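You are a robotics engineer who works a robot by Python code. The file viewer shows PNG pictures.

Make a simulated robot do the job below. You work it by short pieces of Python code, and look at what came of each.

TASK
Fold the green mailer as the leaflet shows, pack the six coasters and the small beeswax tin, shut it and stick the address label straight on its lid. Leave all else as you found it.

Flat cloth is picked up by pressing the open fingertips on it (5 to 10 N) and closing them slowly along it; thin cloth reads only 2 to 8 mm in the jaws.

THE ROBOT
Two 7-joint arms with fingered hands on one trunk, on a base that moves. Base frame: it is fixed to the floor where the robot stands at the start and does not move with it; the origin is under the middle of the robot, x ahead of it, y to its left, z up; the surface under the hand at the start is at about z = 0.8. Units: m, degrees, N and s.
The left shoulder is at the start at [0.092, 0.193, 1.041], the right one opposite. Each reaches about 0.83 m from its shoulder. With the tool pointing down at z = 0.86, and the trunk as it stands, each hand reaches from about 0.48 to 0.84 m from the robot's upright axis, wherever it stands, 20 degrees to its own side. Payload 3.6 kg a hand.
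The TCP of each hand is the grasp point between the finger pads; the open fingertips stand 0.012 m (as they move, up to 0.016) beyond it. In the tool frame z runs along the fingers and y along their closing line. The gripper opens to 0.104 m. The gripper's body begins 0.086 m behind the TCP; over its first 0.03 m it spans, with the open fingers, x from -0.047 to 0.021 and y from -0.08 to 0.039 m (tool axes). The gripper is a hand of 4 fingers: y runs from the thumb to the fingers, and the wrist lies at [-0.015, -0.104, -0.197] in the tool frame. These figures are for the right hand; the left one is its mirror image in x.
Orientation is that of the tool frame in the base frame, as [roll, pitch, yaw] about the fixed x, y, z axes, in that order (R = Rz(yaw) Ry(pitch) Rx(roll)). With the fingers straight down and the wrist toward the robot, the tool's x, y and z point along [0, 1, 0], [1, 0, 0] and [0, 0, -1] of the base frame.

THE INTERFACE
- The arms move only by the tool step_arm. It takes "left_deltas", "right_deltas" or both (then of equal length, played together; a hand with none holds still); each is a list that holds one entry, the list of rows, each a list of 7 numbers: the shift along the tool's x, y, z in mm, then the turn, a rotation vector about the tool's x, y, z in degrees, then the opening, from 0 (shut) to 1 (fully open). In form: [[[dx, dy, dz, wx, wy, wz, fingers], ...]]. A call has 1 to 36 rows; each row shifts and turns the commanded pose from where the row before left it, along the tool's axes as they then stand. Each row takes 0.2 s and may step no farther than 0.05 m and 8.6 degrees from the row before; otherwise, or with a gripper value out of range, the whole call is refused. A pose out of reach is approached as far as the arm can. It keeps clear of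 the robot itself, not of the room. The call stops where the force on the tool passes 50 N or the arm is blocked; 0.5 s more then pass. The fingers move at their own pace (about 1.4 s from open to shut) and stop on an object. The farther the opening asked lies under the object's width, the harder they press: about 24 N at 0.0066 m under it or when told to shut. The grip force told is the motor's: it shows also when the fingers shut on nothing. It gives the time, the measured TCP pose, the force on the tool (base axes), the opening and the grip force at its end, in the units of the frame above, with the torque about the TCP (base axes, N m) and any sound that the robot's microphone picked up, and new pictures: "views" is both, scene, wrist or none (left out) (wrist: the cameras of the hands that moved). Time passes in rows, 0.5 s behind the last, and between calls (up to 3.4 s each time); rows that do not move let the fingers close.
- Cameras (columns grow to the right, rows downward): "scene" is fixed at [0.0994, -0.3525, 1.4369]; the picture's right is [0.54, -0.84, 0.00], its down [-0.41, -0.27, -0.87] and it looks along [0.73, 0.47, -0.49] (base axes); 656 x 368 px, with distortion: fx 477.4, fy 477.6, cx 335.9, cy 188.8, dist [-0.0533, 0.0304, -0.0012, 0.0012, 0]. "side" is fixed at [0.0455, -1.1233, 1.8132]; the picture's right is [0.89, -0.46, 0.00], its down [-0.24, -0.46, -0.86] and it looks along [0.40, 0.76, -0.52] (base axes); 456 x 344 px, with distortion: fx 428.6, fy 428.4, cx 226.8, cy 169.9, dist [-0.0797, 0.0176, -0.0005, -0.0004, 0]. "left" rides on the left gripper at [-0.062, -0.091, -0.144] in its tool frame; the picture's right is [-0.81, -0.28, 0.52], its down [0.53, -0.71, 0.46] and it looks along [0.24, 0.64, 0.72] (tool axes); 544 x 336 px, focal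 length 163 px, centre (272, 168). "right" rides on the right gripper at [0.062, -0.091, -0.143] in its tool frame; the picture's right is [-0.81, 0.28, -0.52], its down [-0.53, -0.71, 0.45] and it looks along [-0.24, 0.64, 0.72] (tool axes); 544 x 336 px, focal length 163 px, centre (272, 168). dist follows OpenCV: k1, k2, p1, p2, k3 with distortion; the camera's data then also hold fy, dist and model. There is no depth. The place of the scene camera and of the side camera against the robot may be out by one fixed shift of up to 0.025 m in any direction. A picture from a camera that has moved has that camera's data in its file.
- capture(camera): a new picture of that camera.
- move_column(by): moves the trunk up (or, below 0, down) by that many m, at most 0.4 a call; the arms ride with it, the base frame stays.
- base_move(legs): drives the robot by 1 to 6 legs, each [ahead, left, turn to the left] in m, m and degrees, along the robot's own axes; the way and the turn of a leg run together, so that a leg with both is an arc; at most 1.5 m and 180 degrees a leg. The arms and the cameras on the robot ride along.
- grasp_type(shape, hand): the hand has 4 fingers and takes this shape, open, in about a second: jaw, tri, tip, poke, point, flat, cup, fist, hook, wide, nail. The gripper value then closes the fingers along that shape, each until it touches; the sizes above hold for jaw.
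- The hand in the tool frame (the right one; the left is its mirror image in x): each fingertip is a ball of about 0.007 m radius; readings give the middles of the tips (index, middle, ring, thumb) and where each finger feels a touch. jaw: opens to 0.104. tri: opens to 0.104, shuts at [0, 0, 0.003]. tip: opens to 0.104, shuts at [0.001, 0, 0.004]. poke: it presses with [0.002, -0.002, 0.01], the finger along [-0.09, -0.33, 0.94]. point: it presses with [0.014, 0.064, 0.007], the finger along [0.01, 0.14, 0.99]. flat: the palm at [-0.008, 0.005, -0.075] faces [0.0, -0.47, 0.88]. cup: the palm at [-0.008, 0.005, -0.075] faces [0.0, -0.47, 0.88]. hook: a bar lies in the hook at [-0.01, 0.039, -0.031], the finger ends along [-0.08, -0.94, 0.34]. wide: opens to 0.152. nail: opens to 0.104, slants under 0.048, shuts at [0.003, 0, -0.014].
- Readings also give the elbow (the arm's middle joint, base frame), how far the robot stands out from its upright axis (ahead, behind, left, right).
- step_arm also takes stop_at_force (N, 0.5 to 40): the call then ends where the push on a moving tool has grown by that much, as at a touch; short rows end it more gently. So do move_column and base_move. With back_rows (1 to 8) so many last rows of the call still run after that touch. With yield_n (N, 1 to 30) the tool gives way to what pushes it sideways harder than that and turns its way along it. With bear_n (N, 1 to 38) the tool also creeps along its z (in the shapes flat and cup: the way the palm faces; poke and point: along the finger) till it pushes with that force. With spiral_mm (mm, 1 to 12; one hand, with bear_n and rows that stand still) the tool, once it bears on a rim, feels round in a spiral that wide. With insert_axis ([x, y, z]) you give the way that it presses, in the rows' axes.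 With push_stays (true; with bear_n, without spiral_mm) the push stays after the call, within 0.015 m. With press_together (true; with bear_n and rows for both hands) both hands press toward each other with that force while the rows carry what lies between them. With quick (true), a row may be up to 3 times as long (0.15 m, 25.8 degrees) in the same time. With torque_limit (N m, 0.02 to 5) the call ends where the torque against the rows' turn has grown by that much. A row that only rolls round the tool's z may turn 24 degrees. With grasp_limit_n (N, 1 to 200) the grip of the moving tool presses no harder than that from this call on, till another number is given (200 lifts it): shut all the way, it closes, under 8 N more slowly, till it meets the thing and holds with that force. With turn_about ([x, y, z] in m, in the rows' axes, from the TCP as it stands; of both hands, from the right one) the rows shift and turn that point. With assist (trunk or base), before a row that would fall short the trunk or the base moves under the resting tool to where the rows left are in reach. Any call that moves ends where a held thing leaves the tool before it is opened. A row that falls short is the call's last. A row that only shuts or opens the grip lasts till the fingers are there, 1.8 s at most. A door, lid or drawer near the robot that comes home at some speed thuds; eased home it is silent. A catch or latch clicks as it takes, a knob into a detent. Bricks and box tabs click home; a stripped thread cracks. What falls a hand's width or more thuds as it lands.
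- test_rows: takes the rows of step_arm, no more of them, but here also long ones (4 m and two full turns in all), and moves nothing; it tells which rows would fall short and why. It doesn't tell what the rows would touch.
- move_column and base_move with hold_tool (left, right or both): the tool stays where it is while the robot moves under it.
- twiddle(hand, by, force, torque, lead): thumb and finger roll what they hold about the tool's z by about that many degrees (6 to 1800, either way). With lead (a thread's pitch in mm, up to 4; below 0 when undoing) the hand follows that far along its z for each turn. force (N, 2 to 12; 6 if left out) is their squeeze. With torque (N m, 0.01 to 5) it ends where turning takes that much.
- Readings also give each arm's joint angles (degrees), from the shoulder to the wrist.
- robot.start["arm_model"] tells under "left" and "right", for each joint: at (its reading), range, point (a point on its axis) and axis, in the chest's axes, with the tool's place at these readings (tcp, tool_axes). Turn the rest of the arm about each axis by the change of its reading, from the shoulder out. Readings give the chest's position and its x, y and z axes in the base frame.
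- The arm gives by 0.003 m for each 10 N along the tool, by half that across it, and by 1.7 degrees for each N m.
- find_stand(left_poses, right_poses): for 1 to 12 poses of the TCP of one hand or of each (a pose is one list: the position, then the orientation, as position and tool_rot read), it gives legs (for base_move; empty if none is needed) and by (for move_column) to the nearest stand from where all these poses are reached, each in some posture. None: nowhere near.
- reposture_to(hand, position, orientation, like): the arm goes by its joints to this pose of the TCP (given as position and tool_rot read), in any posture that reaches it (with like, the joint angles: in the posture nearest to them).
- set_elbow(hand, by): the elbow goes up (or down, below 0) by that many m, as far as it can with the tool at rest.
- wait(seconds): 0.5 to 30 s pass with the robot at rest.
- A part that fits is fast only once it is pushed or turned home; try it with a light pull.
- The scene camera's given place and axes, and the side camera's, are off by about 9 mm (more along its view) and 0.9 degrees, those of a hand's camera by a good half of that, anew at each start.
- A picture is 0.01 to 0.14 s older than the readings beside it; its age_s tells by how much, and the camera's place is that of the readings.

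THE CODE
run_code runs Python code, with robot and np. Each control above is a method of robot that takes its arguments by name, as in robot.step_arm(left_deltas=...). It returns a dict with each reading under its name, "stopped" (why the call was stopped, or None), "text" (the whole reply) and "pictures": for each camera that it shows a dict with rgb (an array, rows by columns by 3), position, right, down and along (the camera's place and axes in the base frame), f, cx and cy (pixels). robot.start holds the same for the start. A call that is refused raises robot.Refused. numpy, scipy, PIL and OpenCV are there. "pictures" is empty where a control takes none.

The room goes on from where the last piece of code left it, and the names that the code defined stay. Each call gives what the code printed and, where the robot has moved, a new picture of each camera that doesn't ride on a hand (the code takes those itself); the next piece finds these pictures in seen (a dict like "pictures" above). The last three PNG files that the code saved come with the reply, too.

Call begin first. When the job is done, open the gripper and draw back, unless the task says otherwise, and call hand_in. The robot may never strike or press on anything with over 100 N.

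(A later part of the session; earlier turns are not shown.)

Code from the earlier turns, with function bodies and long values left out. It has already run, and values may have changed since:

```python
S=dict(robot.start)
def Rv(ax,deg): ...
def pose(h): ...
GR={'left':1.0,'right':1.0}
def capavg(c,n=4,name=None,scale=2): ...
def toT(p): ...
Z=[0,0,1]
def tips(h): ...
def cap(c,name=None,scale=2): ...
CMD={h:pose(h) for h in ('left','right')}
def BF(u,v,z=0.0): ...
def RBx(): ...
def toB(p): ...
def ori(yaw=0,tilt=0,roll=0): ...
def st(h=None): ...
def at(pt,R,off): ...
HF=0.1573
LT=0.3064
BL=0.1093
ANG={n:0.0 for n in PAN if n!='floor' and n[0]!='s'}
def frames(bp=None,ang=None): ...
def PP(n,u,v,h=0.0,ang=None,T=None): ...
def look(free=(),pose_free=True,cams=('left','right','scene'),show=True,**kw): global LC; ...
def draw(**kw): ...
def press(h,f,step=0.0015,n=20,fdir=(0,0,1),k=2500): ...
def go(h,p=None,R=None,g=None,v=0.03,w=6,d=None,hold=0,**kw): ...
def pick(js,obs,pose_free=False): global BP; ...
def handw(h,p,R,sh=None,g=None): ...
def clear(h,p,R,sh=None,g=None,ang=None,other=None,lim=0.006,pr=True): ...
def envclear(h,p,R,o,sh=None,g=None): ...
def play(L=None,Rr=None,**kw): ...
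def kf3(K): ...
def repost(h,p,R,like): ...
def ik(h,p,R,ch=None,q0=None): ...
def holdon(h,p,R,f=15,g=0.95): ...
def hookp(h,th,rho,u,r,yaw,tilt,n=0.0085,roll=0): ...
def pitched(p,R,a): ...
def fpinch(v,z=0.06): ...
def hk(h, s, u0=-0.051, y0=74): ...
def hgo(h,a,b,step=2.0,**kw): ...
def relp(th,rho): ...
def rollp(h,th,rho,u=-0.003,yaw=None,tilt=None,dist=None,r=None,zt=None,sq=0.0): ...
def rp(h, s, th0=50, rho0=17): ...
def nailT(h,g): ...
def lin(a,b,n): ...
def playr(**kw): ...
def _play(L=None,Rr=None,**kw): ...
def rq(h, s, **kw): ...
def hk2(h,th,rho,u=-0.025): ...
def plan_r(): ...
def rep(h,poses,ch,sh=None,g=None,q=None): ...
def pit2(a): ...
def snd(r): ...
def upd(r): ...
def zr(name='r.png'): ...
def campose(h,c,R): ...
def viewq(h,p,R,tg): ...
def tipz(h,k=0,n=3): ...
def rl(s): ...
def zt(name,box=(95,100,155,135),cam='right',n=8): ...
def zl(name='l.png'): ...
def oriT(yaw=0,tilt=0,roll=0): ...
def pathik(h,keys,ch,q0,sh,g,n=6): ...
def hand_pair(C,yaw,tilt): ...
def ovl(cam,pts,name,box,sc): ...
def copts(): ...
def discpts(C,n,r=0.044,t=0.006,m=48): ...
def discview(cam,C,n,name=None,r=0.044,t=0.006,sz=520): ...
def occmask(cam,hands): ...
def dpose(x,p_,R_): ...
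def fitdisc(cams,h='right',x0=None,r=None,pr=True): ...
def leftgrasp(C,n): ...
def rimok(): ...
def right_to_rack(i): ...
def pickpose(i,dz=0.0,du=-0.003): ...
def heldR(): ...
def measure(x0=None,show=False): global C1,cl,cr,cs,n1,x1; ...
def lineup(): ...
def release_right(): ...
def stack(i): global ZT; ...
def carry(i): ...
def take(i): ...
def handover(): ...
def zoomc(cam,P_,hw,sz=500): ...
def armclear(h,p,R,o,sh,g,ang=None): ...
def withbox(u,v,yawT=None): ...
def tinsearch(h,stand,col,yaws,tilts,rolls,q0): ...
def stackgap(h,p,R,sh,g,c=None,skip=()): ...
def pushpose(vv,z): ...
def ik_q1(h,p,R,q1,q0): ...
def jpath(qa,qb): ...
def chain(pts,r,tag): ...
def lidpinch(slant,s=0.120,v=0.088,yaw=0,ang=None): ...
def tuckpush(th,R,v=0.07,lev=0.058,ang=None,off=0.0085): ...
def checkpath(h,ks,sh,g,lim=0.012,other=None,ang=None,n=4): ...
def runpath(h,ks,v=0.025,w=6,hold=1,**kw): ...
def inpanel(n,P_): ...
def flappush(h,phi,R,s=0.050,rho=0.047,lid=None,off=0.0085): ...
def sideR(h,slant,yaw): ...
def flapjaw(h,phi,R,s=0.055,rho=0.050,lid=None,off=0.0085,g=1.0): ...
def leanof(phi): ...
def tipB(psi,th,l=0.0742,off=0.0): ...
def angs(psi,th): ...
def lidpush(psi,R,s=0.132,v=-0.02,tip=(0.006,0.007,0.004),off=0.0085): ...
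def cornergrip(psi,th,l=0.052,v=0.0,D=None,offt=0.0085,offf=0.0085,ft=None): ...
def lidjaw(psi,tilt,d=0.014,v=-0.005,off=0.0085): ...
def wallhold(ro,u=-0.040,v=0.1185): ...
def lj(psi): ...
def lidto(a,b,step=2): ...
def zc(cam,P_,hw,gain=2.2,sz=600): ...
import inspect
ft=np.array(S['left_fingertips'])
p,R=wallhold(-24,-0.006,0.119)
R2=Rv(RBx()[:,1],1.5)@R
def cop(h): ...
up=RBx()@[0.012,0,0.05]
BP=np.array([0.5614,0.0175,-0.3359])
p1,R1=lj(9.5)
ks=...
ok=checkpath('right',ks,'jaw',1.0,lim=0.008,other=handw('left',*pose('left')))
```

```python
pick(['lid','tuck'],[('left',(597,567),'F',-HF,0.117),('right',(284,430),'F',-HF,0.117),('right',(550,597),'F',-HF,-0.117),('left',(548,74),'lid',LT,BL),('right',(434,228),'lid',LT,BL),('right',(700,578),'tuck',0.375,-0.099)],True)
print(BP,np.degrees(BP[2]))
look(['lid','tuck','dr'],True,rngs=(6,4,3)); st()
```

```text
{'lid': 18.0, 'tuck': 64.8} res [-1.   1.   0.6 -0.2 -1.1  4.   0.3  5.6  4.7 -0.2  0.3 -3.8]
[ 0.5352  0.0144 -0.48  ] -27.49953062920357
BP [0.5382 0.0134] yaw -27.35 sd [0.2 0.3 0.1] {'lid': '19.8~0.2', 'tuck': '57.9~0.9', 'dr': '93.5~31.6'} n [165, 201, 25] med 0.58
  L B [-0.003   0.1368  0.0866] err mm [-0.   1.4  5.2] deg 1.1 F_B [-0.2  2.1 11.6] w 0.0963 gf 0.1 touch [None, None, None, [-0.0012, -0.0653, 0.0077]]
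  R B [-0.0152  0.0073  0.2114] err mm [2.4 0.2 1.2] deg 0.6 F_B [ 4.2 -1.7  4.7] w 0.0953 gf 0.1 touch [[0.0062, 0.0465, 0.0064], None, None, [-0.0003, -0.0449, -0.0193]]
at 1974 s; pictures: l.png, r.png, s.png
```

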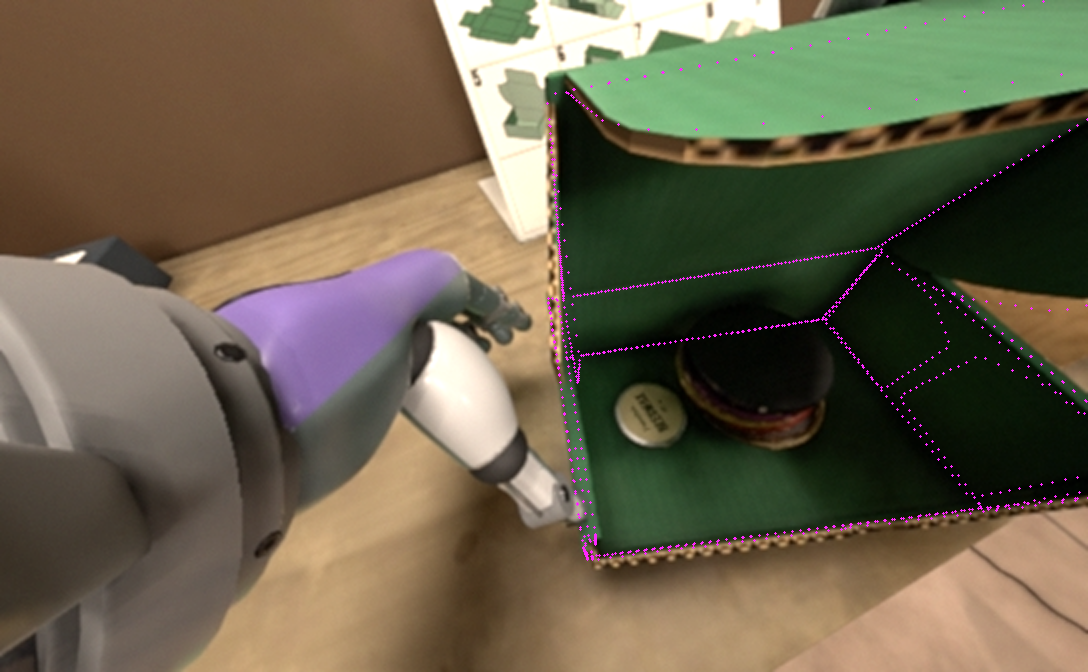

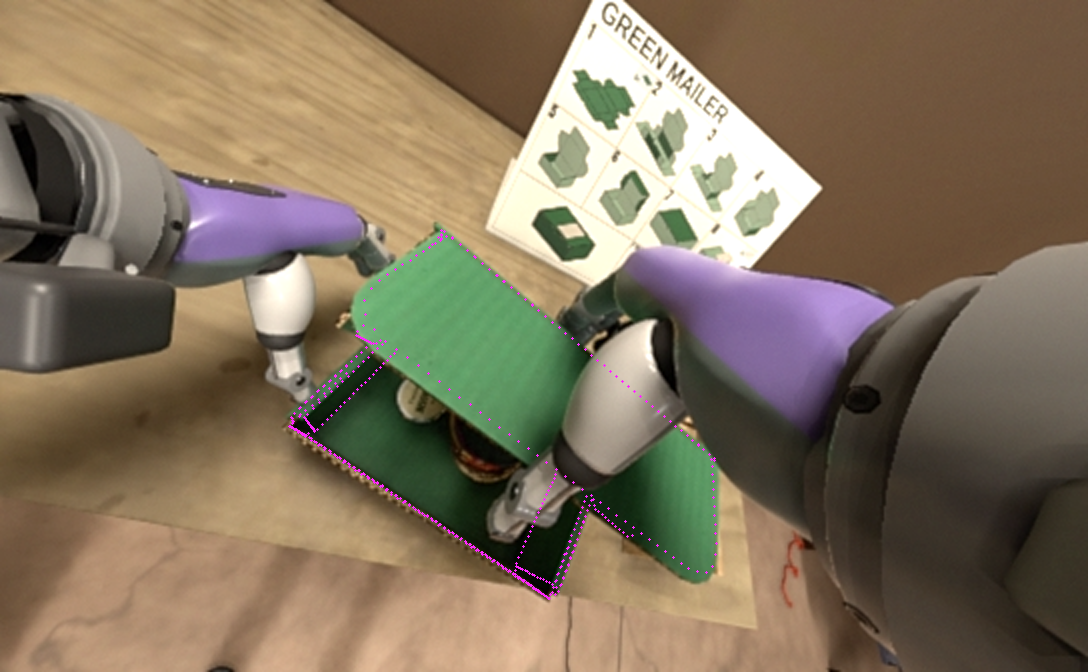

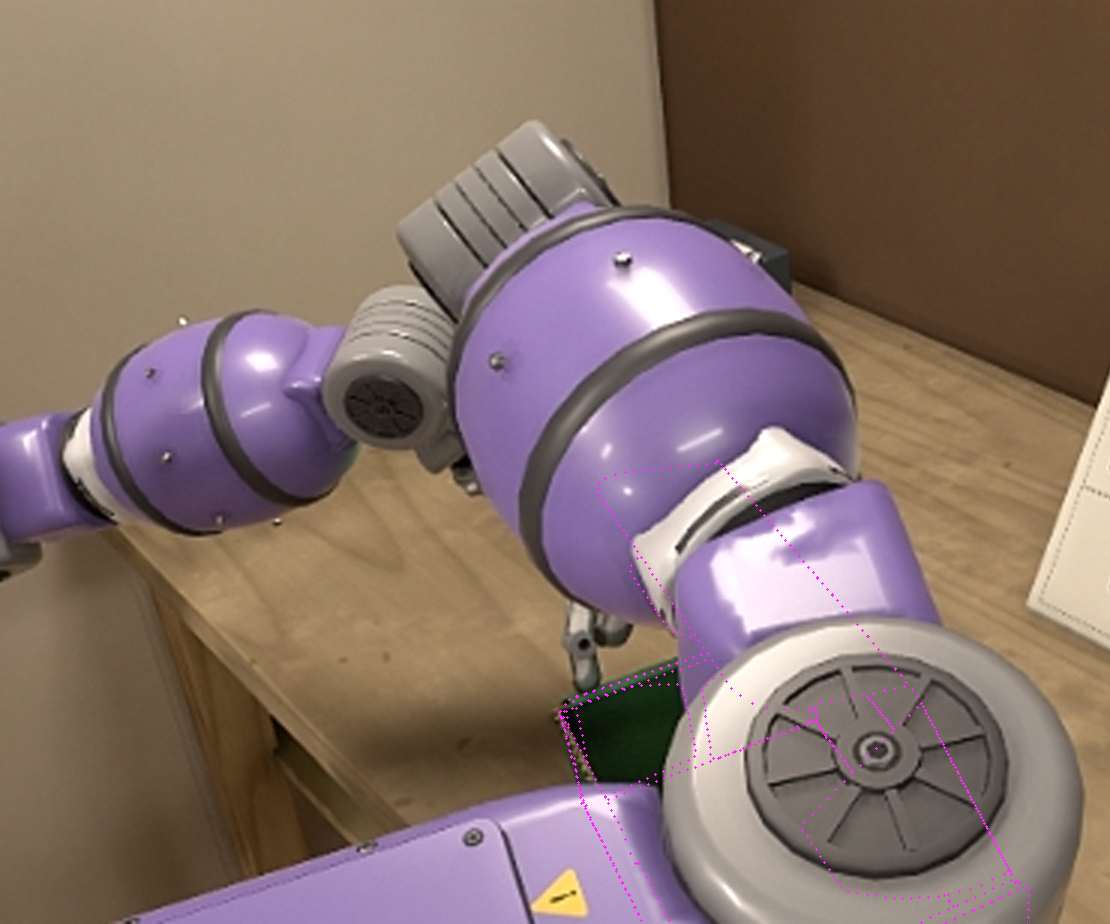

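```python
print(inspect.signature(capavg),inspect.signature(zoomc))
from PIL import Image
def bright(c,box,sc,name,n=4,gam=0.55):
    A=np.mean([cap(c)['rgb'].astype(float) for i in range(n)],0); A=(255*(A/255)**gam).clip(0,255).astype(np.uint8)
    Image.fromarray(A).crop(box).resize(((box[2]-box[0])*sc,(box[3]-box[1])*sc),Image.BICUBIC).save(name)
bright('left',(384,60,544,260),5,'a.png'); bright('left',(230,20,350,300),4,'b.png'); bright('side',(150,130,270,270),7,'c.png')
print(toT(BF(-0.08,-0.122,0)),toT(BF(0,0,0)))
```

```text
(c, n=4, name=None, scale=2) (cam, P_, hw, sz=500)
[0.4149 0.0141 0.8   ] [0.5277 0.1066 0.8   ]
at 1979 s; pictures: a.png, b.png, c.png
```

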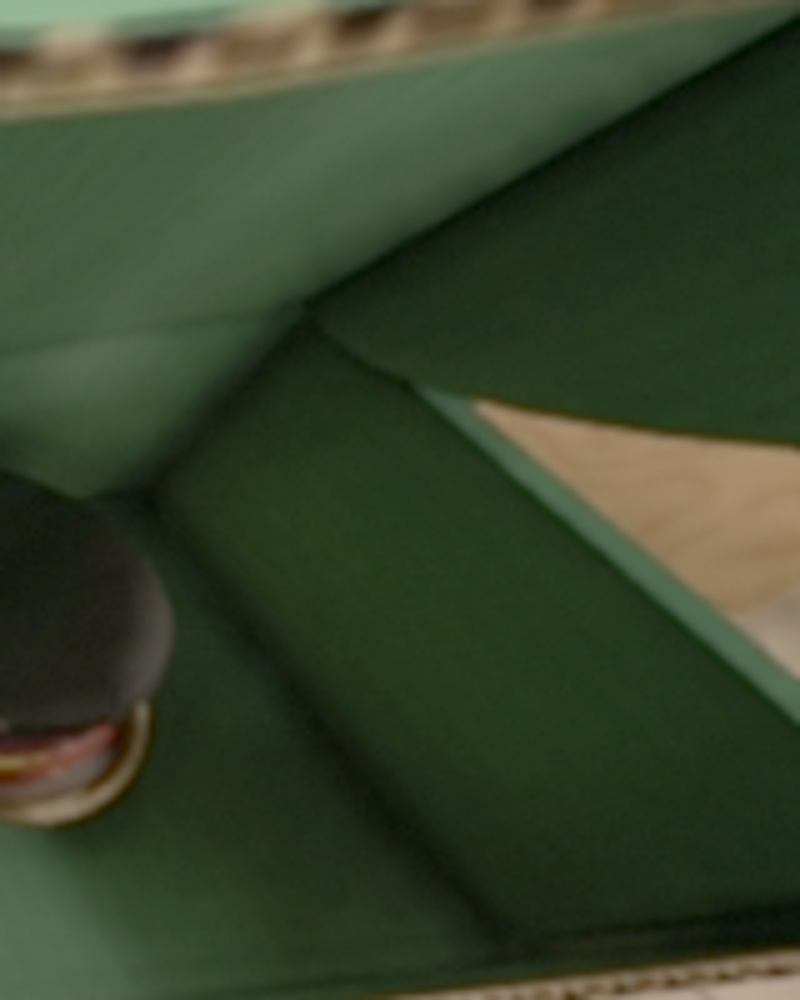

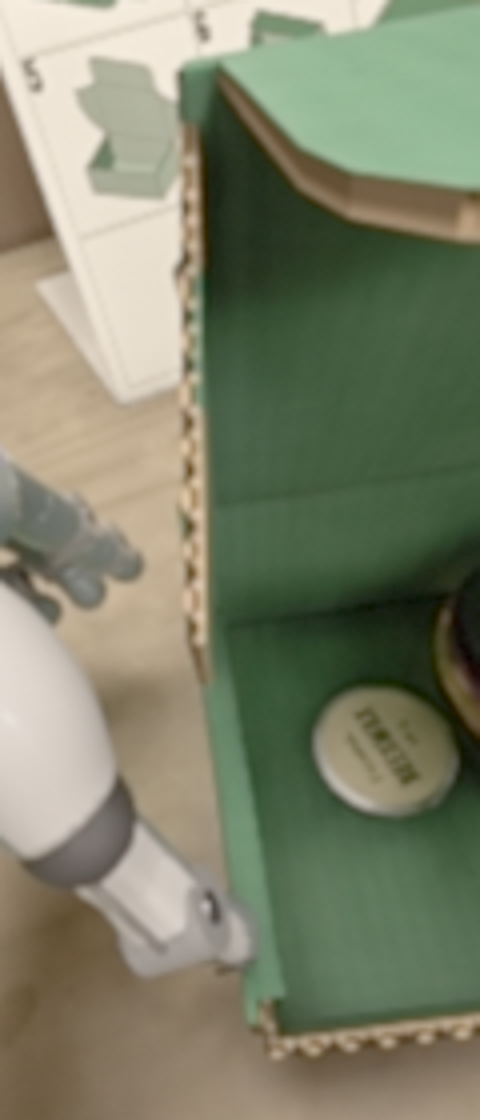

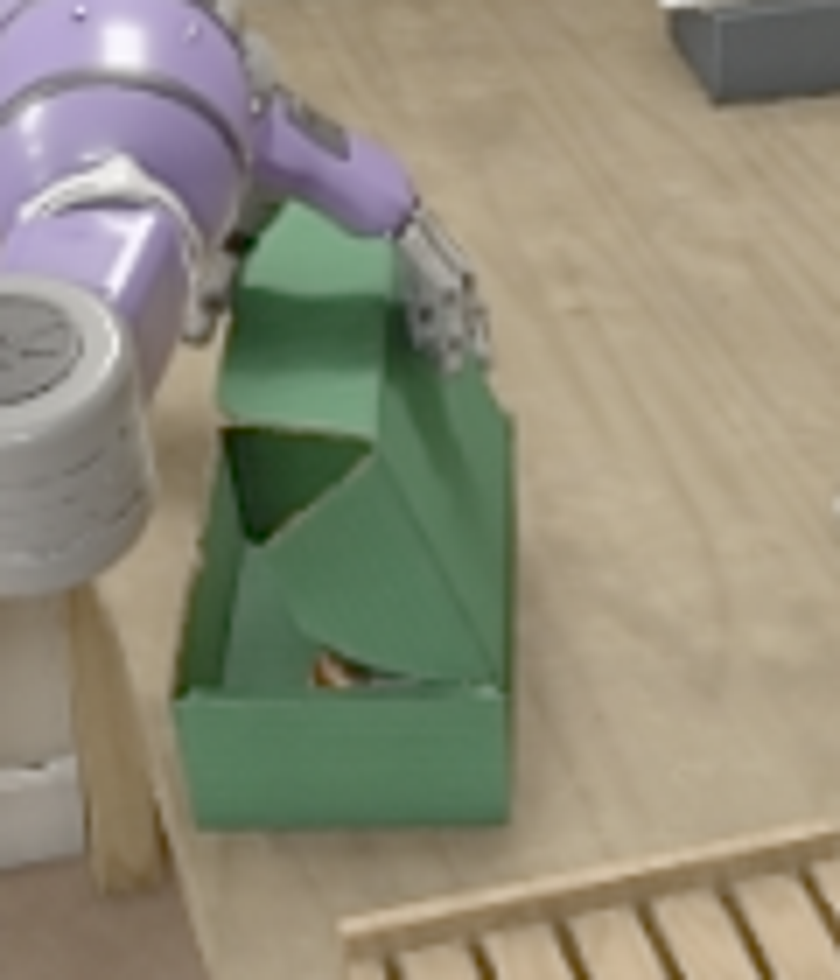

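```python
BP=np.array([0.5368,0.0139,np.radians(-27.4)])
p0,R0=CMD['right']
go('right',d=RBx()@[0.012,0,0.012],v=0.003,hold=3); st('right')
go('right',d=RBx()@[0.012,0,0.012],v=0.003,hold=3); st('right')
go('right',d=RBx()@[0.004,0,0.05],v=0.008,hold=2); st()
look(None)
```

```text
  R B [-0.0026  0.0067  0.2216] err mm [ 1.7 -0.6 -0.6] deg 0.1 F_B [ 1.  -0.1  0.2] w 0.0936 gf 0.0 touch [[0.0069, 0.0461, 0.0065], None, None, None]
  R B [0.0073 0.0074 0.2329] err mm [-0.5  0.1 -1.3] deg 0.1 F_B [-0.1  0.  -0.1] w 0.0942 gf 0.1 touch None
  L B [-0.0017  0.1371  0.0868] err mm [0.  1.5 5.4] deg 1.0 F_B [ 0.7  2.4 11.8] w 0.0941 gf 0.1 touch [None, None, None, [-0.0024, -0.0632, 0.008]]
  R B [0.0122 0.0066 0.2836] err mm [ 0.5 -0.7 -0.6] deg 0.1 F_B [0.2 0.5 0. ] w 0.0945 gf 0.0 touch None
at 1988 s; pictures: scene, side, l.png, r.png, s.png
```

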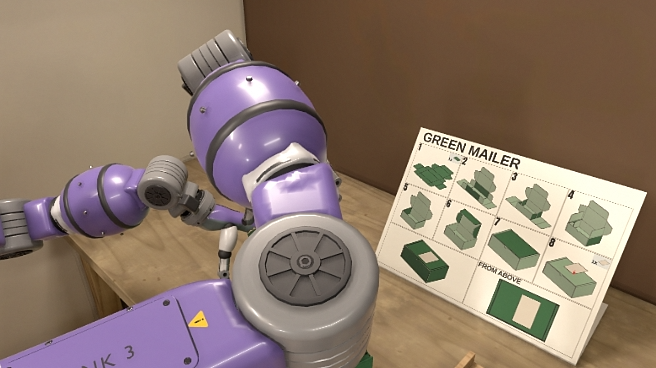

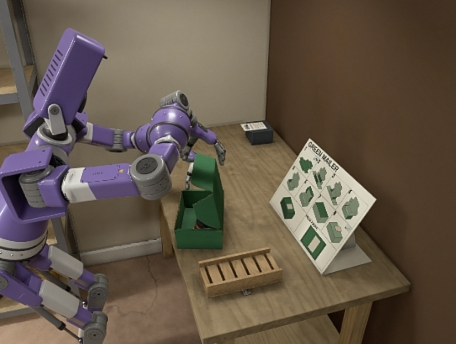

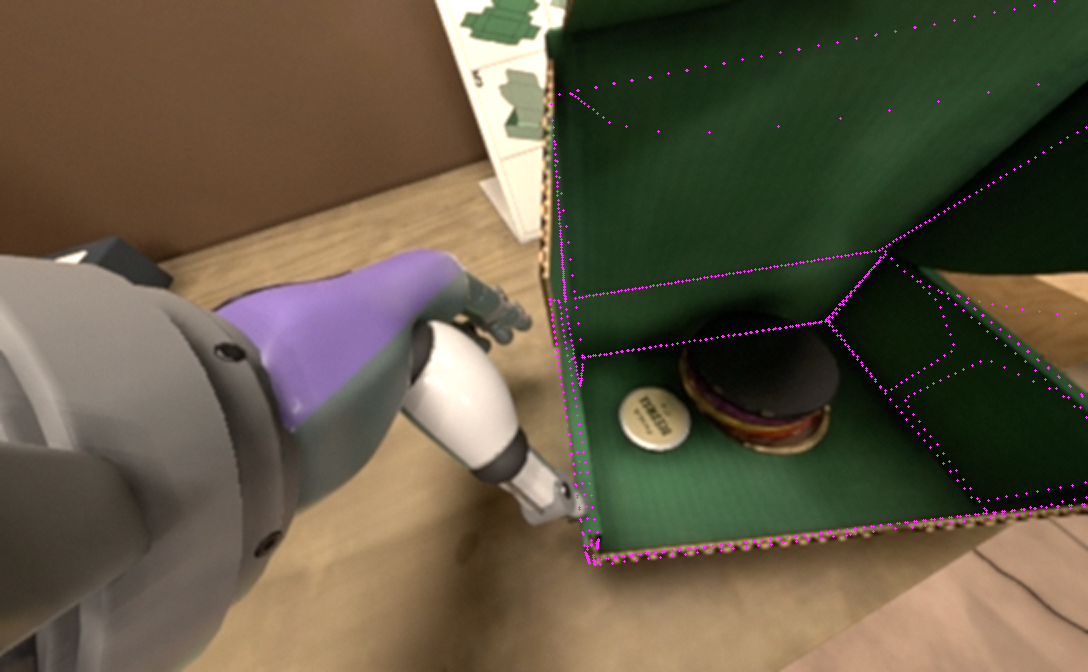

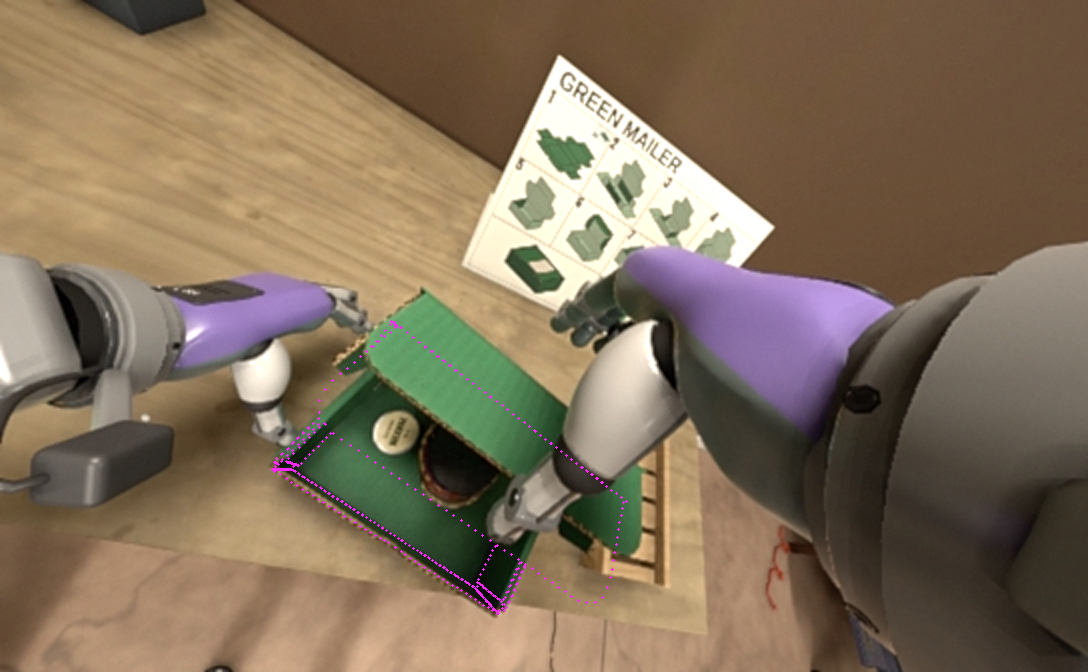

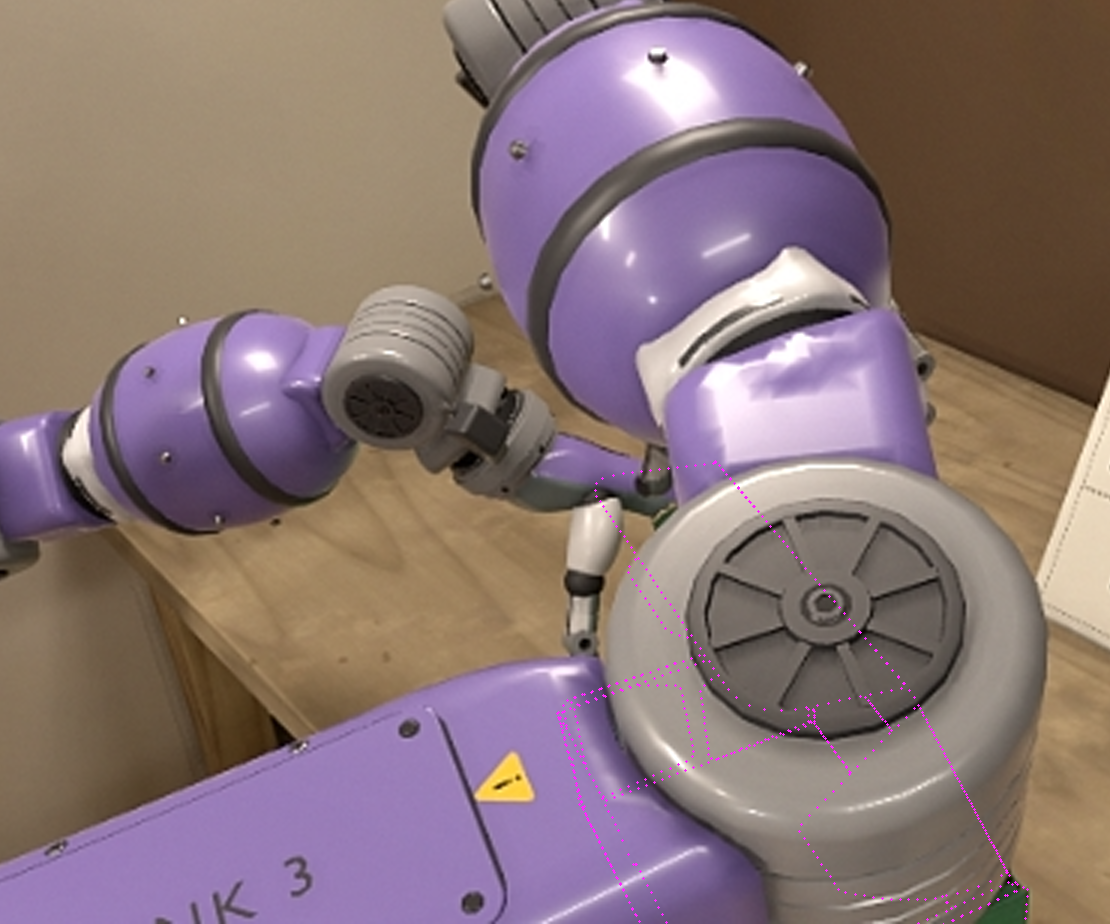

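```python
ANG.update(lid=7.95,tuck=62.3,dl=81,dr=85)
# raise left index by turning about the thumb tip
tb=tips('left')[3]; p0,R0=CMD['left']; Q=Rv(RBx()[:,1],-6)
tbc=p0+R0@np.array(S['left_fingertips'])[3]
go('left',tbc+Q@(p0-tbc),Q@R0,w=2,hold=2); print([toB(t) for t in tips('left')]); st('left')
GR['right']
def fpush(R,v=-0.085,z=0.045,gap=0.0): 
    return at(BF(-0.0764-z*0.076-0.0085-gap,v,z),R,[0.006,0.007,0.004]),R
for yaw,tilt,roll in ((15,35,10),(20,45,10),(20,30,15)):
    p,R=fpush(ori(yaw,tilt,roll)); q,e,o=ik('right',p,R); print(q.round(0),round(e,1),envclear('right',p,R,o,'jaw',0.0)); clear('right',p,R,'jaw',0.0,other=handw('left',*pose('left')))
```

```text
[array([0.0575, 0.1417, 0.0985]), array([0.0558, 0.1562, 0.0897]), array([0.0513, 0.1727, 0.0865]), array([-0.0573,  0.1236,  0.0892])]
  L B [-0.0019  0.1363  0.0943] err mm [0.1 0.7 7.1] deg 1.0 F_B [ 0.3  2.  12.1] w 0.0941 gf 0.1 touch [None, None, None, [-0.0025, -0.0632, 0.0081]]
[  81.   51. -108.  137.  -36.  -80.  108.] 0.0 {'rack': np.float64(0.12992012312893164), 'leaflet': np.float64(0.4111109645253534), 'block': np.float64(0.7363235605679394), 'wall': np.float64(0.6523210894944937)}
    middle/F:-8 ring/eFr:-8 ring/or:-8 ring/F:-7 ring_tip/eFr:-7 ring_tip/F:-6 middle_tip/F:-6 ring_tip/or:-6 ring/sr:-6 index/F:-5 ring/ir:-2 middle/ir:0 ring_tip/ir:0 index_tip/F:1 middle/sr:2 middle/eFr:4
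[  77.   53. -111.  132.  -54.  -75.  114.] 0.0 {'rack': np.float64(0.1305099732242089), 'leaflet': np.float64(0.4093888872642689), 'block': np.float64(0.7364396174009883), 'wall': np.float64(0.6571254710991643)}
    middle/F:-8 ring/eFr:-8 ring/or:-8 middle_tip/F:-7 ring_tip/eFr:-7 ring/F:-5 ring_tip/or:-5 ring/ir:-5 ring_tip/F:-4 ring_tip/ir:-4 ring/sr:-3 index/F:0 index_tip/F:1 middle/sr:2 middle/ir:2 middle/eFr:3 middle/or:6
[  84.   59. -106.  137.  -31.  -63.  110.] 0.0 {'rack': np.float64(0.12501005613769212), 'leaflet': np.float64(0.4046990415216269), 'block': np.float64(0.736361409026001), 'wall': np.float64(0.6451537845508962)}
    middle/F:-8 index/F:-8 ring/eFr:-8 ring/or:-8 middle_tip/F:-7 ring_tip/eFr:-7 ring/sr:-6 ring/ir:-6 ring/F:-5 ring_tip/F:-4 ring_tip/or:-4 ring_tip/ir:-4 index_tip/F:0 middle/ir:1 middle/sr:2 middle/eFr:4
at 1992 s; pictures: scene, side
```

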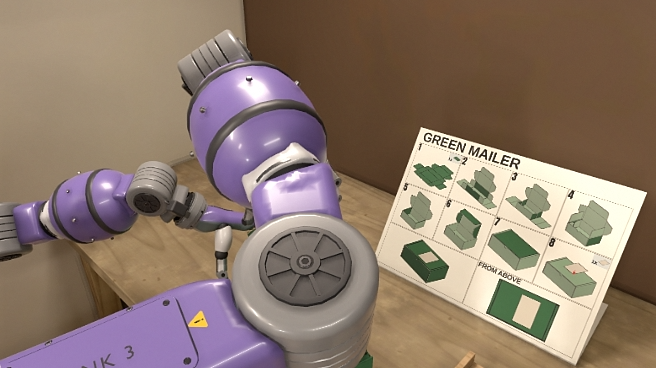

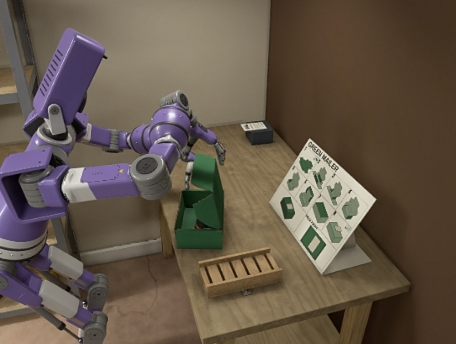

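```python
def fpush(R,v=-0.085,z=0.045,g=0.0):
    Pw,r,t=handw('right',BF(-0.12,v,z),R,'jaw',g); B=(Pw-BF(0,0,0))@RBx(); m=(B[:,2]<0.09)&(B[:,1]>-0.125)
    ex=B[:,0]+r+0.0764+0.0015+B[:,2]*0.076; k=np.where(m)[0][ex[m].argmax()]
    return BF(-0.12-ex[k],v,z),R,t[k],B[k]
for yaw,tilt,roll in ((0,35,10),(0,20,20),(0,10,30),(0,30,30),(10,10,35),(30,20,10),(45,30,0)):
    p,R,t,b=fpush(ori(yaw,tilt,roll),-0.075); q,e,o=ik('right',p,R); print(yaw,tilt,roll,q.round(0),round(e,1),t,b.round(3),round(envclear('right',p,R,o,'jaw',0.0)['rack'],3),end=''); clear('right',p,R,'jaw',0.0,other=handw('left',*pose('left')),lim=0.003)
```

```text
0 35 10 [  78.   35. -108.  135.  -33. -108.  107.] 0.0 middle [-0.104 -0.091  0.087] 0.155    middle/F:1
0 20 20 [ 74.  45. -96. 141. -20. -92. 110.] 3.1 middle [-0.091 -0.096  0.084] 0.15    middle/F:0
0 10 30 [ 73.  54. -90. 141. -10. -71. 118.] 8.6 middle [-0.084 -0.101  0.074] 0.139    middle/F:0
0 30 30 [  79.   49. -110.  138.  -40.  -83.  125.] 0.0 middle [-0.096 -0.101  0.085] 0.146    middle/F:1
10 10 35 [  86.   61. -104.  141.  -12.  -54.  124.] 0.0 middle [-0.079 -0.099  0.076] 0.13    middle/F:0
30 20 10 [ 81.  57. -97. 141. -10. -59.  90.] 4.4 ring [-0.084 -0.093  0.081] 0.161    ring/F:0
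45 30 0 [  84.   60. -105.  139.  -28.  -52.   90.] 0.0 ring [-0.091 -0.086  0.089] 0.167    ring/F:2
at 1992 s; pictures: none, as the robot has not moved
```

```python
p,R,t,b=fpush(ori(0,52,10),-0.075,0.04); print(t,b)
ks=[CMD['right'],(BF(-0.03,-0.20,0.33),ori(15,10,10)),(BF(-0.10,-0.24,0.20),ori(15,35,10)),(p+RBx()@[-0.015,-0.03,0.06],R),(p+RBx()@[-0.008,0,0],R)]
ok=checkpath('right',ks[:3],'jaw',1.0,lim=0.012,other=handw('left',*pose('left'))) and checkpath('right',[CMD['right']]+ks[1:],'jaw',0.0,lim=0.006,other=handw('left',*pose('left')))
print(ok)
```

```text
middle [-0.1106 -0.0851  0.0425]
    [-0.047 -0.21   0.298] [121.  81. -68. 141.  70. -69.  63.] 4 tuck 0.099 
    [-0.065 -0.22   0.265] [116.  89. -71. 141.  73. -55.  54.] 25 tuck 0.095 
    [-0.082 -0.23   0.232] [104. 101. -75. 141.  75. -29.  39.] 40 tuck 0.103 
    [-0.1  -0.24  0.2 ] [ 123.  111. -115.  141.   83.   -2.    6.] 45 dr 0.112 
    right hand would fall short: row 10, 11, 12, 13, 14 (row 10: joint 4 at its end (1 is at the shoulder); short by 0.007 m and 1.0 degrees; the last pose is in reach with the trunk moved by 0.1 m; with 
False
at 1994 s; pictures: scene, side
```

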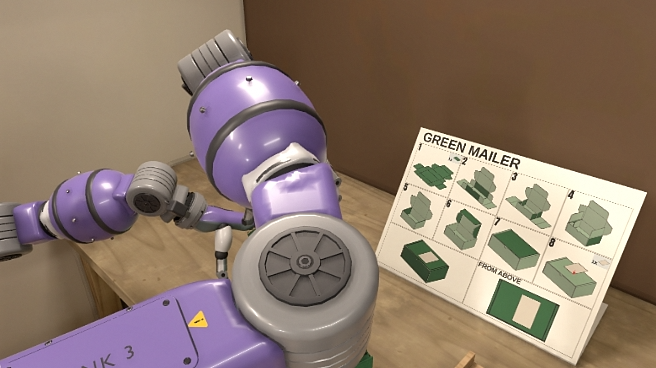

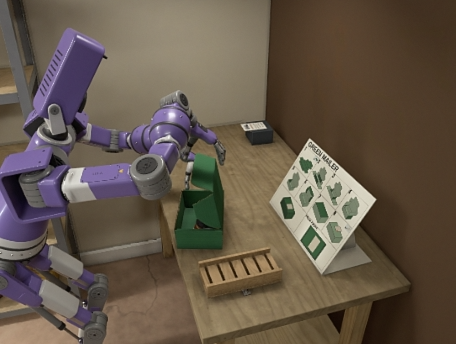

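```python
GF=0.43
def flapgrip(h,phi,slant=35,yaw=15,s=0.085,nT=0.047,back=0.0,g=None,tl=0):
    g=GF if g is None else g
    n='dr' if h=='right' else 'dl'; sg=-1 if h=='right' else 1
    an=dict(ANG); an[n]=phi; T=frames(None,an); Rl=T['lid'][0]; up=Rl@[1,0,0]; left=Rl@[0,1,0]; bk=-(Rl@[0,0,1])
    z=-sg*left*np.cos(np.radians(slant))-up*np.sin(np.radians(slant)); y=bk; R=np.stack([np.cross(y,z),y,z],1)
    R=Rv(up,-sg*yaw)@Rv(left,-tl)@R
    rho=(nT+0.0085*np.cos(np.radians(phi)))/np.sin(np.radians(phi))
    Pt=PP(n,HF+s,sg*(BL+rho),-0.0085,T=T)+sg*left*back
    return at(Pt,R,[0,-(0.008+0.052*g),0.0025]),R
BPs=BP.copy(); BP=np.array([0.5614,0.0175,np.radians(-17.5)])
for h in ('right','left'):
  for sl in (25,35,45):
    for phi in (83,124):
        p,R=flapgrip(h,phi,sl); q,e,o=ik(h,p,R); print(h,sl,phi,toB(p),q.round(0),round(e,1),'elb',toT(o[3]).round(2),end=''); clear(h,p,R,'jaw',GF,ang={'dr' if h=='right' else 'dl':phi},lim=0.008)
BP=BPs.copy()
```

```text
right 25 83 [ 0.0431 -0.118   0.1644] [ 91.  54. -74.  83. 149. -33. -16.] 0.0 elb [ 0.21 -0.28  1.07]    thumb/dr:-1 thumb_tip/dr:0 index/lid:1 index_tip/lid:2 middle/lid:3 middle_tip/lid:3 index/dr:3 middle/dr:4 index_tip/dr:4 middle_tip/dr:5
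right 25 124 [ 0.0431 -0.0822  0.1644] [ 93.  51. -76.  85. 146. -28. -12.] 0.0 elb [ 0.23 -0.27  1.07]    thumb/dr:-2 thumb_tip/dr:0 index/lid:1 index_tip/lid:2 middle/lid:3 middle_tip/lid:3 ring/lid:5 ring_tip/lid:6
right 35 83 [ 0.043  -0.1178  0.1648] [ 93.  55. -72.  89. 126. -31.   2.] 0.0 elb [ 0.21 -0.29  1.08]    thumb/dr:-1 index/lid:0 thumb_tip/dr:0 index_tip/lid:1 index/dr:3 middle/lid:4 middle_tip/lid:4 index_tip/dr:4 middle/dr:5 middle_tip/dr:5
right 35 124 [ 0.043  -0.082   0.1648] [ 95.  52. -75.  91. 119. -27.  10.] 0.0 elb [ 0.22 -0.28  1.08]    thumb/dr:-2 index/lid:0 thumb_tip/dr:0 index_tip/lid:1 middle/lid:3 middle_tip/lid:4 ring/lid:6 ring_tip/lid:7
right 45 83 [ 0.0428 -0.1175  0.1651] [ 94.  55. -70.  94. 102. -33.  21.] 0.0 elb [ 0.21 -0.29  1.09]    thumb/dr:-1 index/lid:0 thumb_tip/dr:0 index_tip/lid:1 index/dr:3 index_tip/dr:4 middle/lid:5 middle_tip/lid:5 middle/dr:6 middle_tip/dr:6
right 45 124 [ 0.0428 -0.0817  0.1651] [ 94.  51. -69.  96.  92. -33.  30.] 0.0 elb [ 0.23 -0.28  1.08]    thumb/dr:-2 index/lid:0 thumb_tip/dr:0 index_tip/lid:1 middle/lid:4 middle_tip/lid:4 ring/lid:7 ring_tip/lid:8
left 25 83 [0.0431 0.118  0.1644] [ 77.  45. -46.  77. 125. -48.  -5.] 0.0 elb [0.3  0.54 1.02]    thumb/dl:-1 thumb_tip/dl:0 index/lid:1 index_tip/lid:2 middle/lid:3 middle_tip/lid:3 index/dl:3 middle/dl:4 index_tip/dl:4 middle_tip/dl:5
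left 25 124 [0.0431 0.0822 0.1644] [ 84.  47. -60.  80. 132. -39.  -6.] 0.1 elb [0.31 0.54 1.04]    thumb/dl:-2 thumb_tip/dl:0 index/lid:1 index_tip/lid:2 middle/lid:3 middle_tip/lid:3 ring/lid:5 ring_tip/lid:6
left 35 83 [0.043  0.1178 0.1648] [ 83.  50. -54.  84. 117. -43.   2.] 0.0 elb [0.3  0.56 1.05]    thumb/dl:-1 index/lid:0 thumb_tip/dl:0 index_tip/lid:1 index/dl:3 middle/lid:4 middle_tip/lid:4 index_tip/dl:4 middle/dl:5 middle_tip/dl:5
left 35 124 [0.043  0.082  0.1648] [ 86.  48. -60.  86. 114. -37.   8.] 0.0 elb [0.31 0.55 1.05]    thumb/dl:-2 index/lid:0 thumb_tip/dl:0 index_tip/lid:1 middle/lid:3 middle_tip/lid:4 ring/lid:6 ring_tip/lid:7
left 45 83 [0.0428 0.1175 0.1651] [ 80.  48. -47.  90.  96. -47.  15.] 0.0 elb [0.3  0.55 1.04]    thumb/dl:-1 index/lid:0 thumb_tip/dl:0 index_tip/lid:1 index/dl:3 index_tip/dl:4 middle/lid:5 middle_tip/lid:5 middle/dl:6 middle_tip/dl:6
left 45 124 [0.0428 0.0817 0.1651] [ 90.  49. -63.  92.  97. -38.  21.] 0.0 elb [0.32 0.55 1.07]    thumb/dl:-2 index/lid:0 thumb_tip/dl:0 index_tip/lid:1 middle/lid:4 middle_tip/lid:4 ring/lid:7 ring_tip/lid:8
at 1994 s; pictures: none, as the robot has not moved
```

```python
def sidepose(h,slant,yaw):
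    sg=-1 if h=='right' else 1; Rb=RBx(); z=-sg*Rb[:,1]*np.cos(np.radians(slant))-Z*np.sin(np.radians(slant)); y=Rb[:,0]
    return Rv(Z,-sg*yaw)@np.stack([np.cross(y,z),y,z],1)
for sl,yaw in ((35,-20),(45,-20),(35,-30),(25,-20)):
    R=sidepose('right',sl,yaw); p=at(BF(-0.092,-0.100,0.062),R,[0,-0.06,0.002]); q,e,o=ik('right',p,R)
    print(sl,yaw,toB(p),q.round(0),round(e,1),round(envclear('right',p,R,o,'jaw',1.0)['rack'],3),end=''); clear('right',p,R,'jaw',1.0,lim=0.01)
```

```text
Traceback (most recent call last):
  File "code269", line 5, in <module>
    R=sidepose('right',sl,yaw); p=at(BF(-0.092,-0.100,0.062),R,[0,-0.06,0.002]); q,e,o=ik('right',p,R)
  File "code269", line 2, in sidepose
    sg=-1 if h=='right' else 1; Rb=RBx(); z=-sg*Rb[:,1]*np.cos(np.radians(slant))-Z*np.sin(np.radians(slant)); y=Rb[:,0]
                                                                                  ~^~~~~~~~~~~~~~~~~~~~~~~~~~
TypeError: can't multiply sequence by non-int of type 'numpy.float64'
at 1994 s; pictures: none, as the robot has not moved
```

```python
def sidepose(h,slant,yaw):
    sg=-1 if h=='right' else 1; Rb=RBx(); z=-sg*Rb[:,1]*np.cos(np.radians(slant))-Rb[:,2]*np.sin(np.radians(slant)); y=Rb[:,0]
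    return Rv(Z,-sg*yaw)@np.stack([np.cross(y,z),y,z],1)
for sl,yaw in ((35,-20),(45,-20),(35,-30),(25,-20)):
    R=sidepose('right',sl,yaw); p=at(BF(-0.092,-0.100,0.062),R,[0,-0.06,0.002]); q,e,o=ik('right',p,R)
    print(sl,yaw,toB(p),q.round(0),round(e,1),round(envclear('right',p,R,o,'jaw',1.0)['rack'],3),end=''); clear('right',p,R,'jaw',1.0,lim=0.01)
```

```text
35 -20 [-0.0362 -0.1221  0.0631] [ 81.  65. -94. 132. -17. -54. 158.] 0.0 0.04    thumb/F:-1 thumb/eFr:0 thumb_tip/F:2 thumb/or:4 index/or:7 index_tip/or:8 thumb/sr:9 thumb/ir:9
45 -20 [-0.0361 -0.1219  0.0634] [ 91.  63. -99. 134.  -2. -62. 147.] 0.0 0.045    thumb/F:-2 thumb/eFr:-1 thumb_tip/F:2 thumb/or:3 index/or:6 index_tip/or:7 thumb/sr:7 thumb/ir:8 index/eKr:10
35 -30 [-0.0409 -0.1314  0.0631] [ 71.  62. -86. 136. -18. -68. 157.] 0.0 0.034    thumb/F:0 thumb_tip/F:2 thumb/eFr:3 thumb/or:7
25 -20 [-0.0362 -0.1222  0.0628] [ 63.  66. -80. 128. -33. -46. 169.] 0.0 0.035    thumb/F:-1 thumb/eFr:1 thumb_tip/F:2 thumb/or:5 index/or:8 index_tip/or:9 thumb/ir:10
at 1994 s; pictures: none, as the robot has not moved
```

```python
R=sidepose('right',48,-20); p=at(BF(-0.097,-0.100,0.062),R,[0,-0.06,0.002])
ks=[CMD['right'],(BF(0.03,-0.12,0.31),ori(10,0,15)),(BF(0.03,-0.21,0.22),sidepose('right',55,5)),(p+RBx()@[0.0,-0.03,0.05],R),(p,R)]
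ok=checkpath('right',ks,'jaw',1.0,lim=0.012,other=handw('left',*pose('left')))
if ok:
    runpath('right',ks[:4],v=0.025,w=5); runpath('right',ks[3:],v=0.01,w=5,hold=3); st(); look(None)
```

```text
[-0.041 -0.152  0.113] [ 92.  71. -89. 141.  13. -61. 135.] 3 or 0.026 
    [-0.041 -0.137  0.088] [ 94.  66. -96. 139.   6. -64. 141.] 0 F 0.004 thumb/F:4 thumb_tip/F:6 thumb/eFr:7 thumb_tip/eFr:9 thumb/or:10 thumb_tip/or:12
    [-0.041 -0.129  0.076] [ 92.  64. -97. 137.   4. -65. 142.] 0 F 0.003 thumb/F:3 thumb/eFr:5 thumb_tip/F:6 thumb_tip/eFr:9 thumb/or:9
    [-0.041 -0.122  0.063] [ 91.  62. -98. 136.   2. -65. 144.] 0 F 0.002 thumb/F:2 thumb/eFr:3 thumb_tip/F:6 index/or:6 index_tip/or:7 thumb/or:8 index/eKr:9 index_tip/eKr:10 thumb/sr:12
    every row is in reach
  L B [-0.0022  0.1362  0.0942] err mm [-0.2  0.6  7. ] deg 1.2 F_B [-0.8  2.1 12.1] w 0.0934 gf 0.1 touch [None, None, None, [-0.0023, -0.0626, 0.0083]]
  R B [-0.0422 -0.1222  0.0633] err mm [-1.1 -0.4 -0.2] deg 0.2 F_B [ 0.5 -0.1 -0.1] w 0.0945 gf 0.1 touch None
at 2003 s; pictures: scene, side, l.png, r.png, s.png
```

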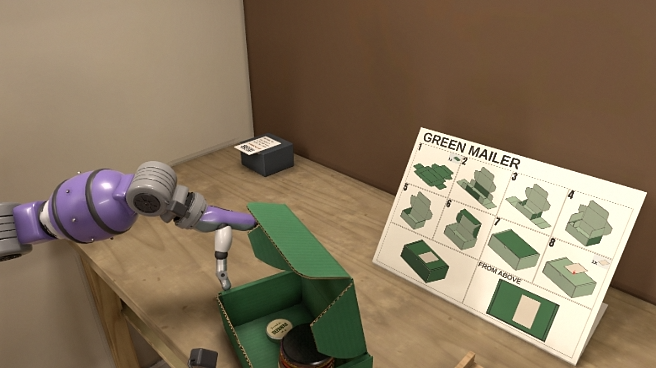

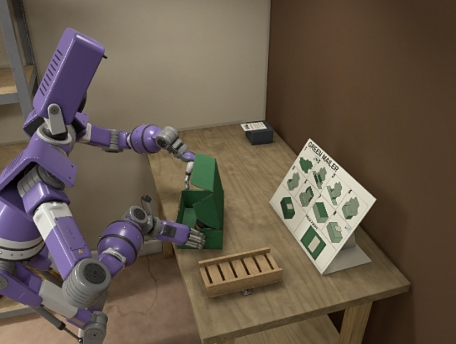

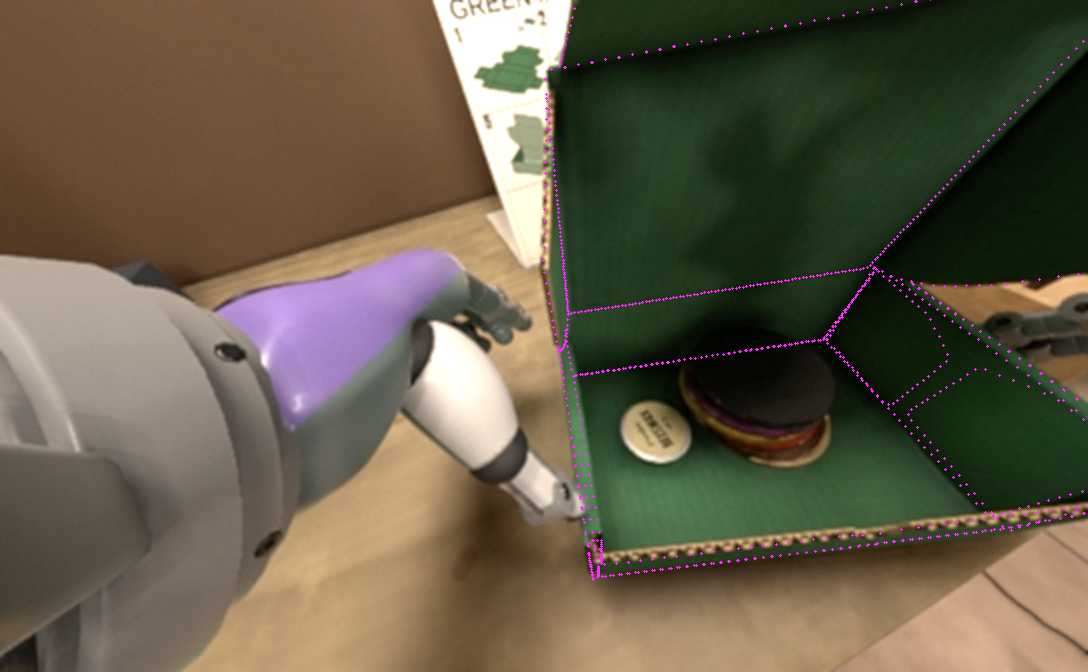

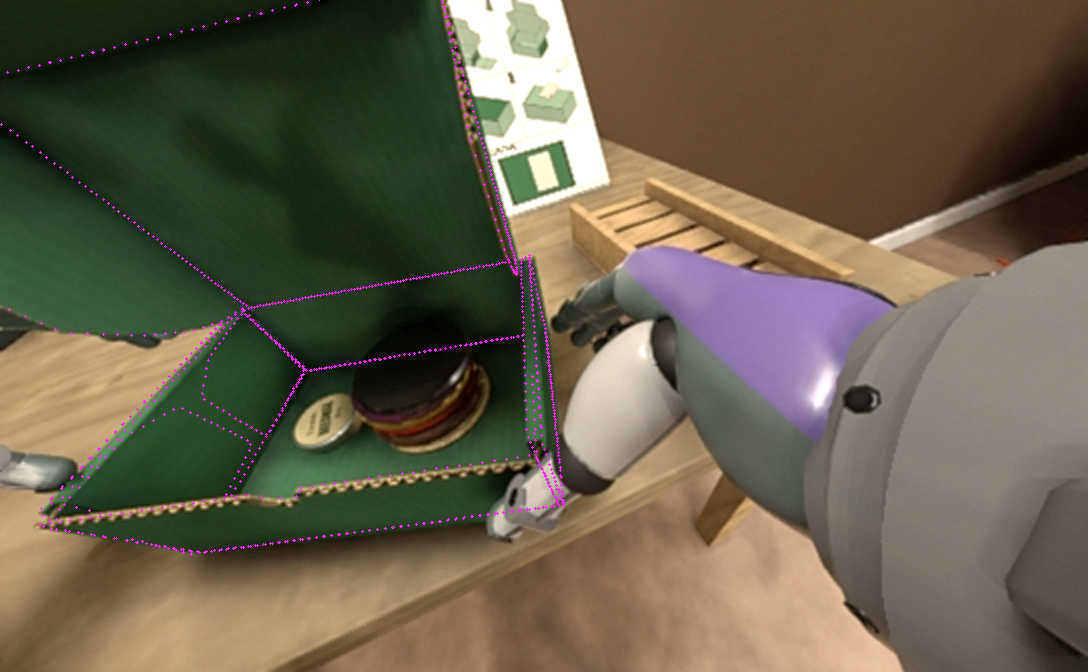

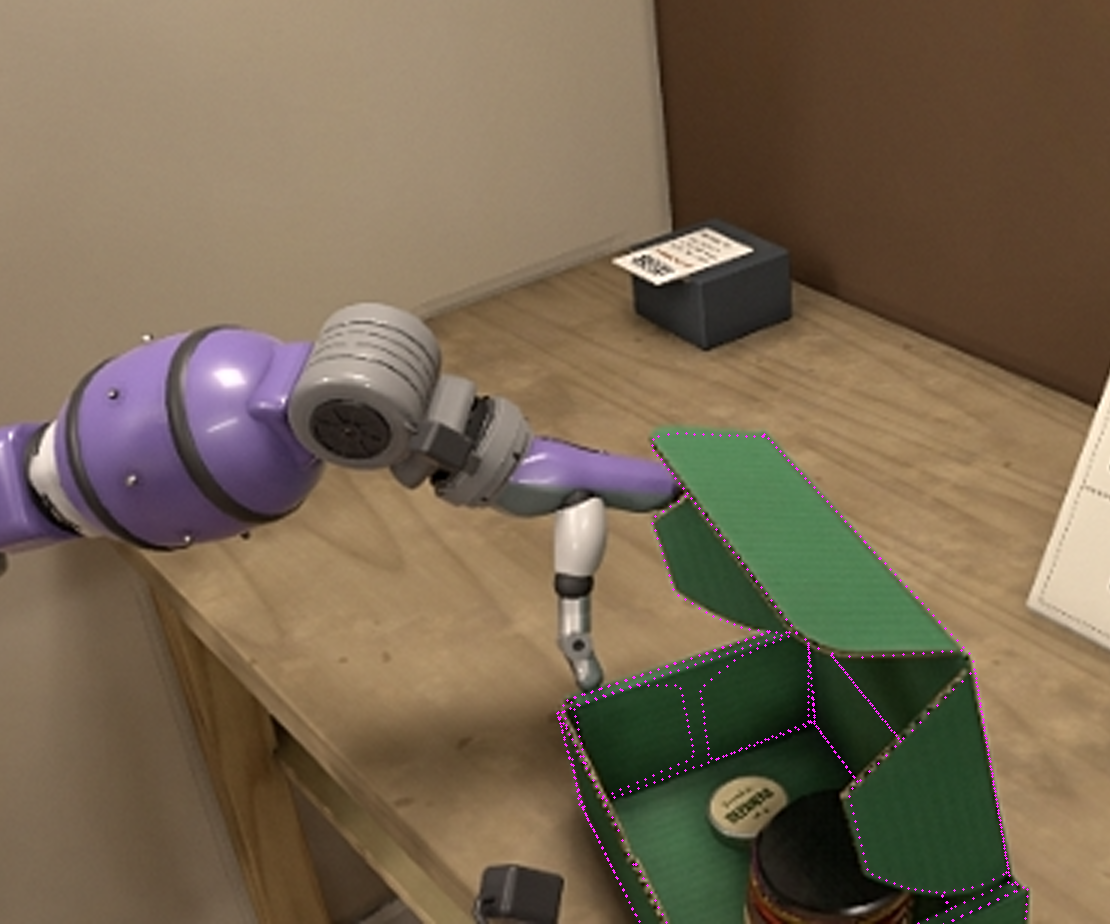

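```python
pv=tips('left')[3]; p0,R0=CMD['right']
pa=[(pv+Rv(Z,a)@(p0-pv),Rv(Z,a)@R0) for a in np.linspace(0,11.5,16)[1:]]
play(Rr=pa[:7]); st('right'); play(Rr=pa[7:]+[pa[-1]]*2); st()
c=pv+Rv(Z,10.3)@(BF(0,0,0)-pv); BP=np.array([c[0],c[1],BP[2]+np.radians(10.3)])
go('right',d=RBx()@[-0.006,0,0],v=0.003); go('right',d=RBx()@[0,-0.045,0.04],v=0.012,hold=2)
look(['lid','dl','dr'],True)
```

```text
R B [-0.0178 -0.1203  0.0643] err mm [ 0.4 -1.1  0.8] deg 0.3 F_B [-0.7  1.1 -1.4] w 0.0933 gf 0.0 touch [None, None, None, [0.0034, -0.0457, -0.0208]]
  L B [-0.0032  0.136   0.0928] err mm [-1.2  0.4  5.6] deg 1.1 F_B [-0.1  1.5 10.3] w 0.0933 gf 0.0 touch [None, None, None, [-0.0038, -0.0633, 0.0074]]
  R B [ 0.0064 -0.1158  0.0645] err mm [-1.  -2.3  1. ] deg 0.2 F_B [-1.6 -0.3 -0.2] w 0.0917 gf 0.0 touch [None, None, None, [0.0022, -0.0504, 0.0012]]
BP [0.5612 0.0135] yaw -17.47 sd [0.1 0.2 0.1] {'lid': '6.5~0.1', 'dl': '82.1~0.5', 'dr': '72.0~2.8'} n [219, 267, 262] med 0.65
at 2014 s; pictures: scene, side, l.png, r.png, s.png
```

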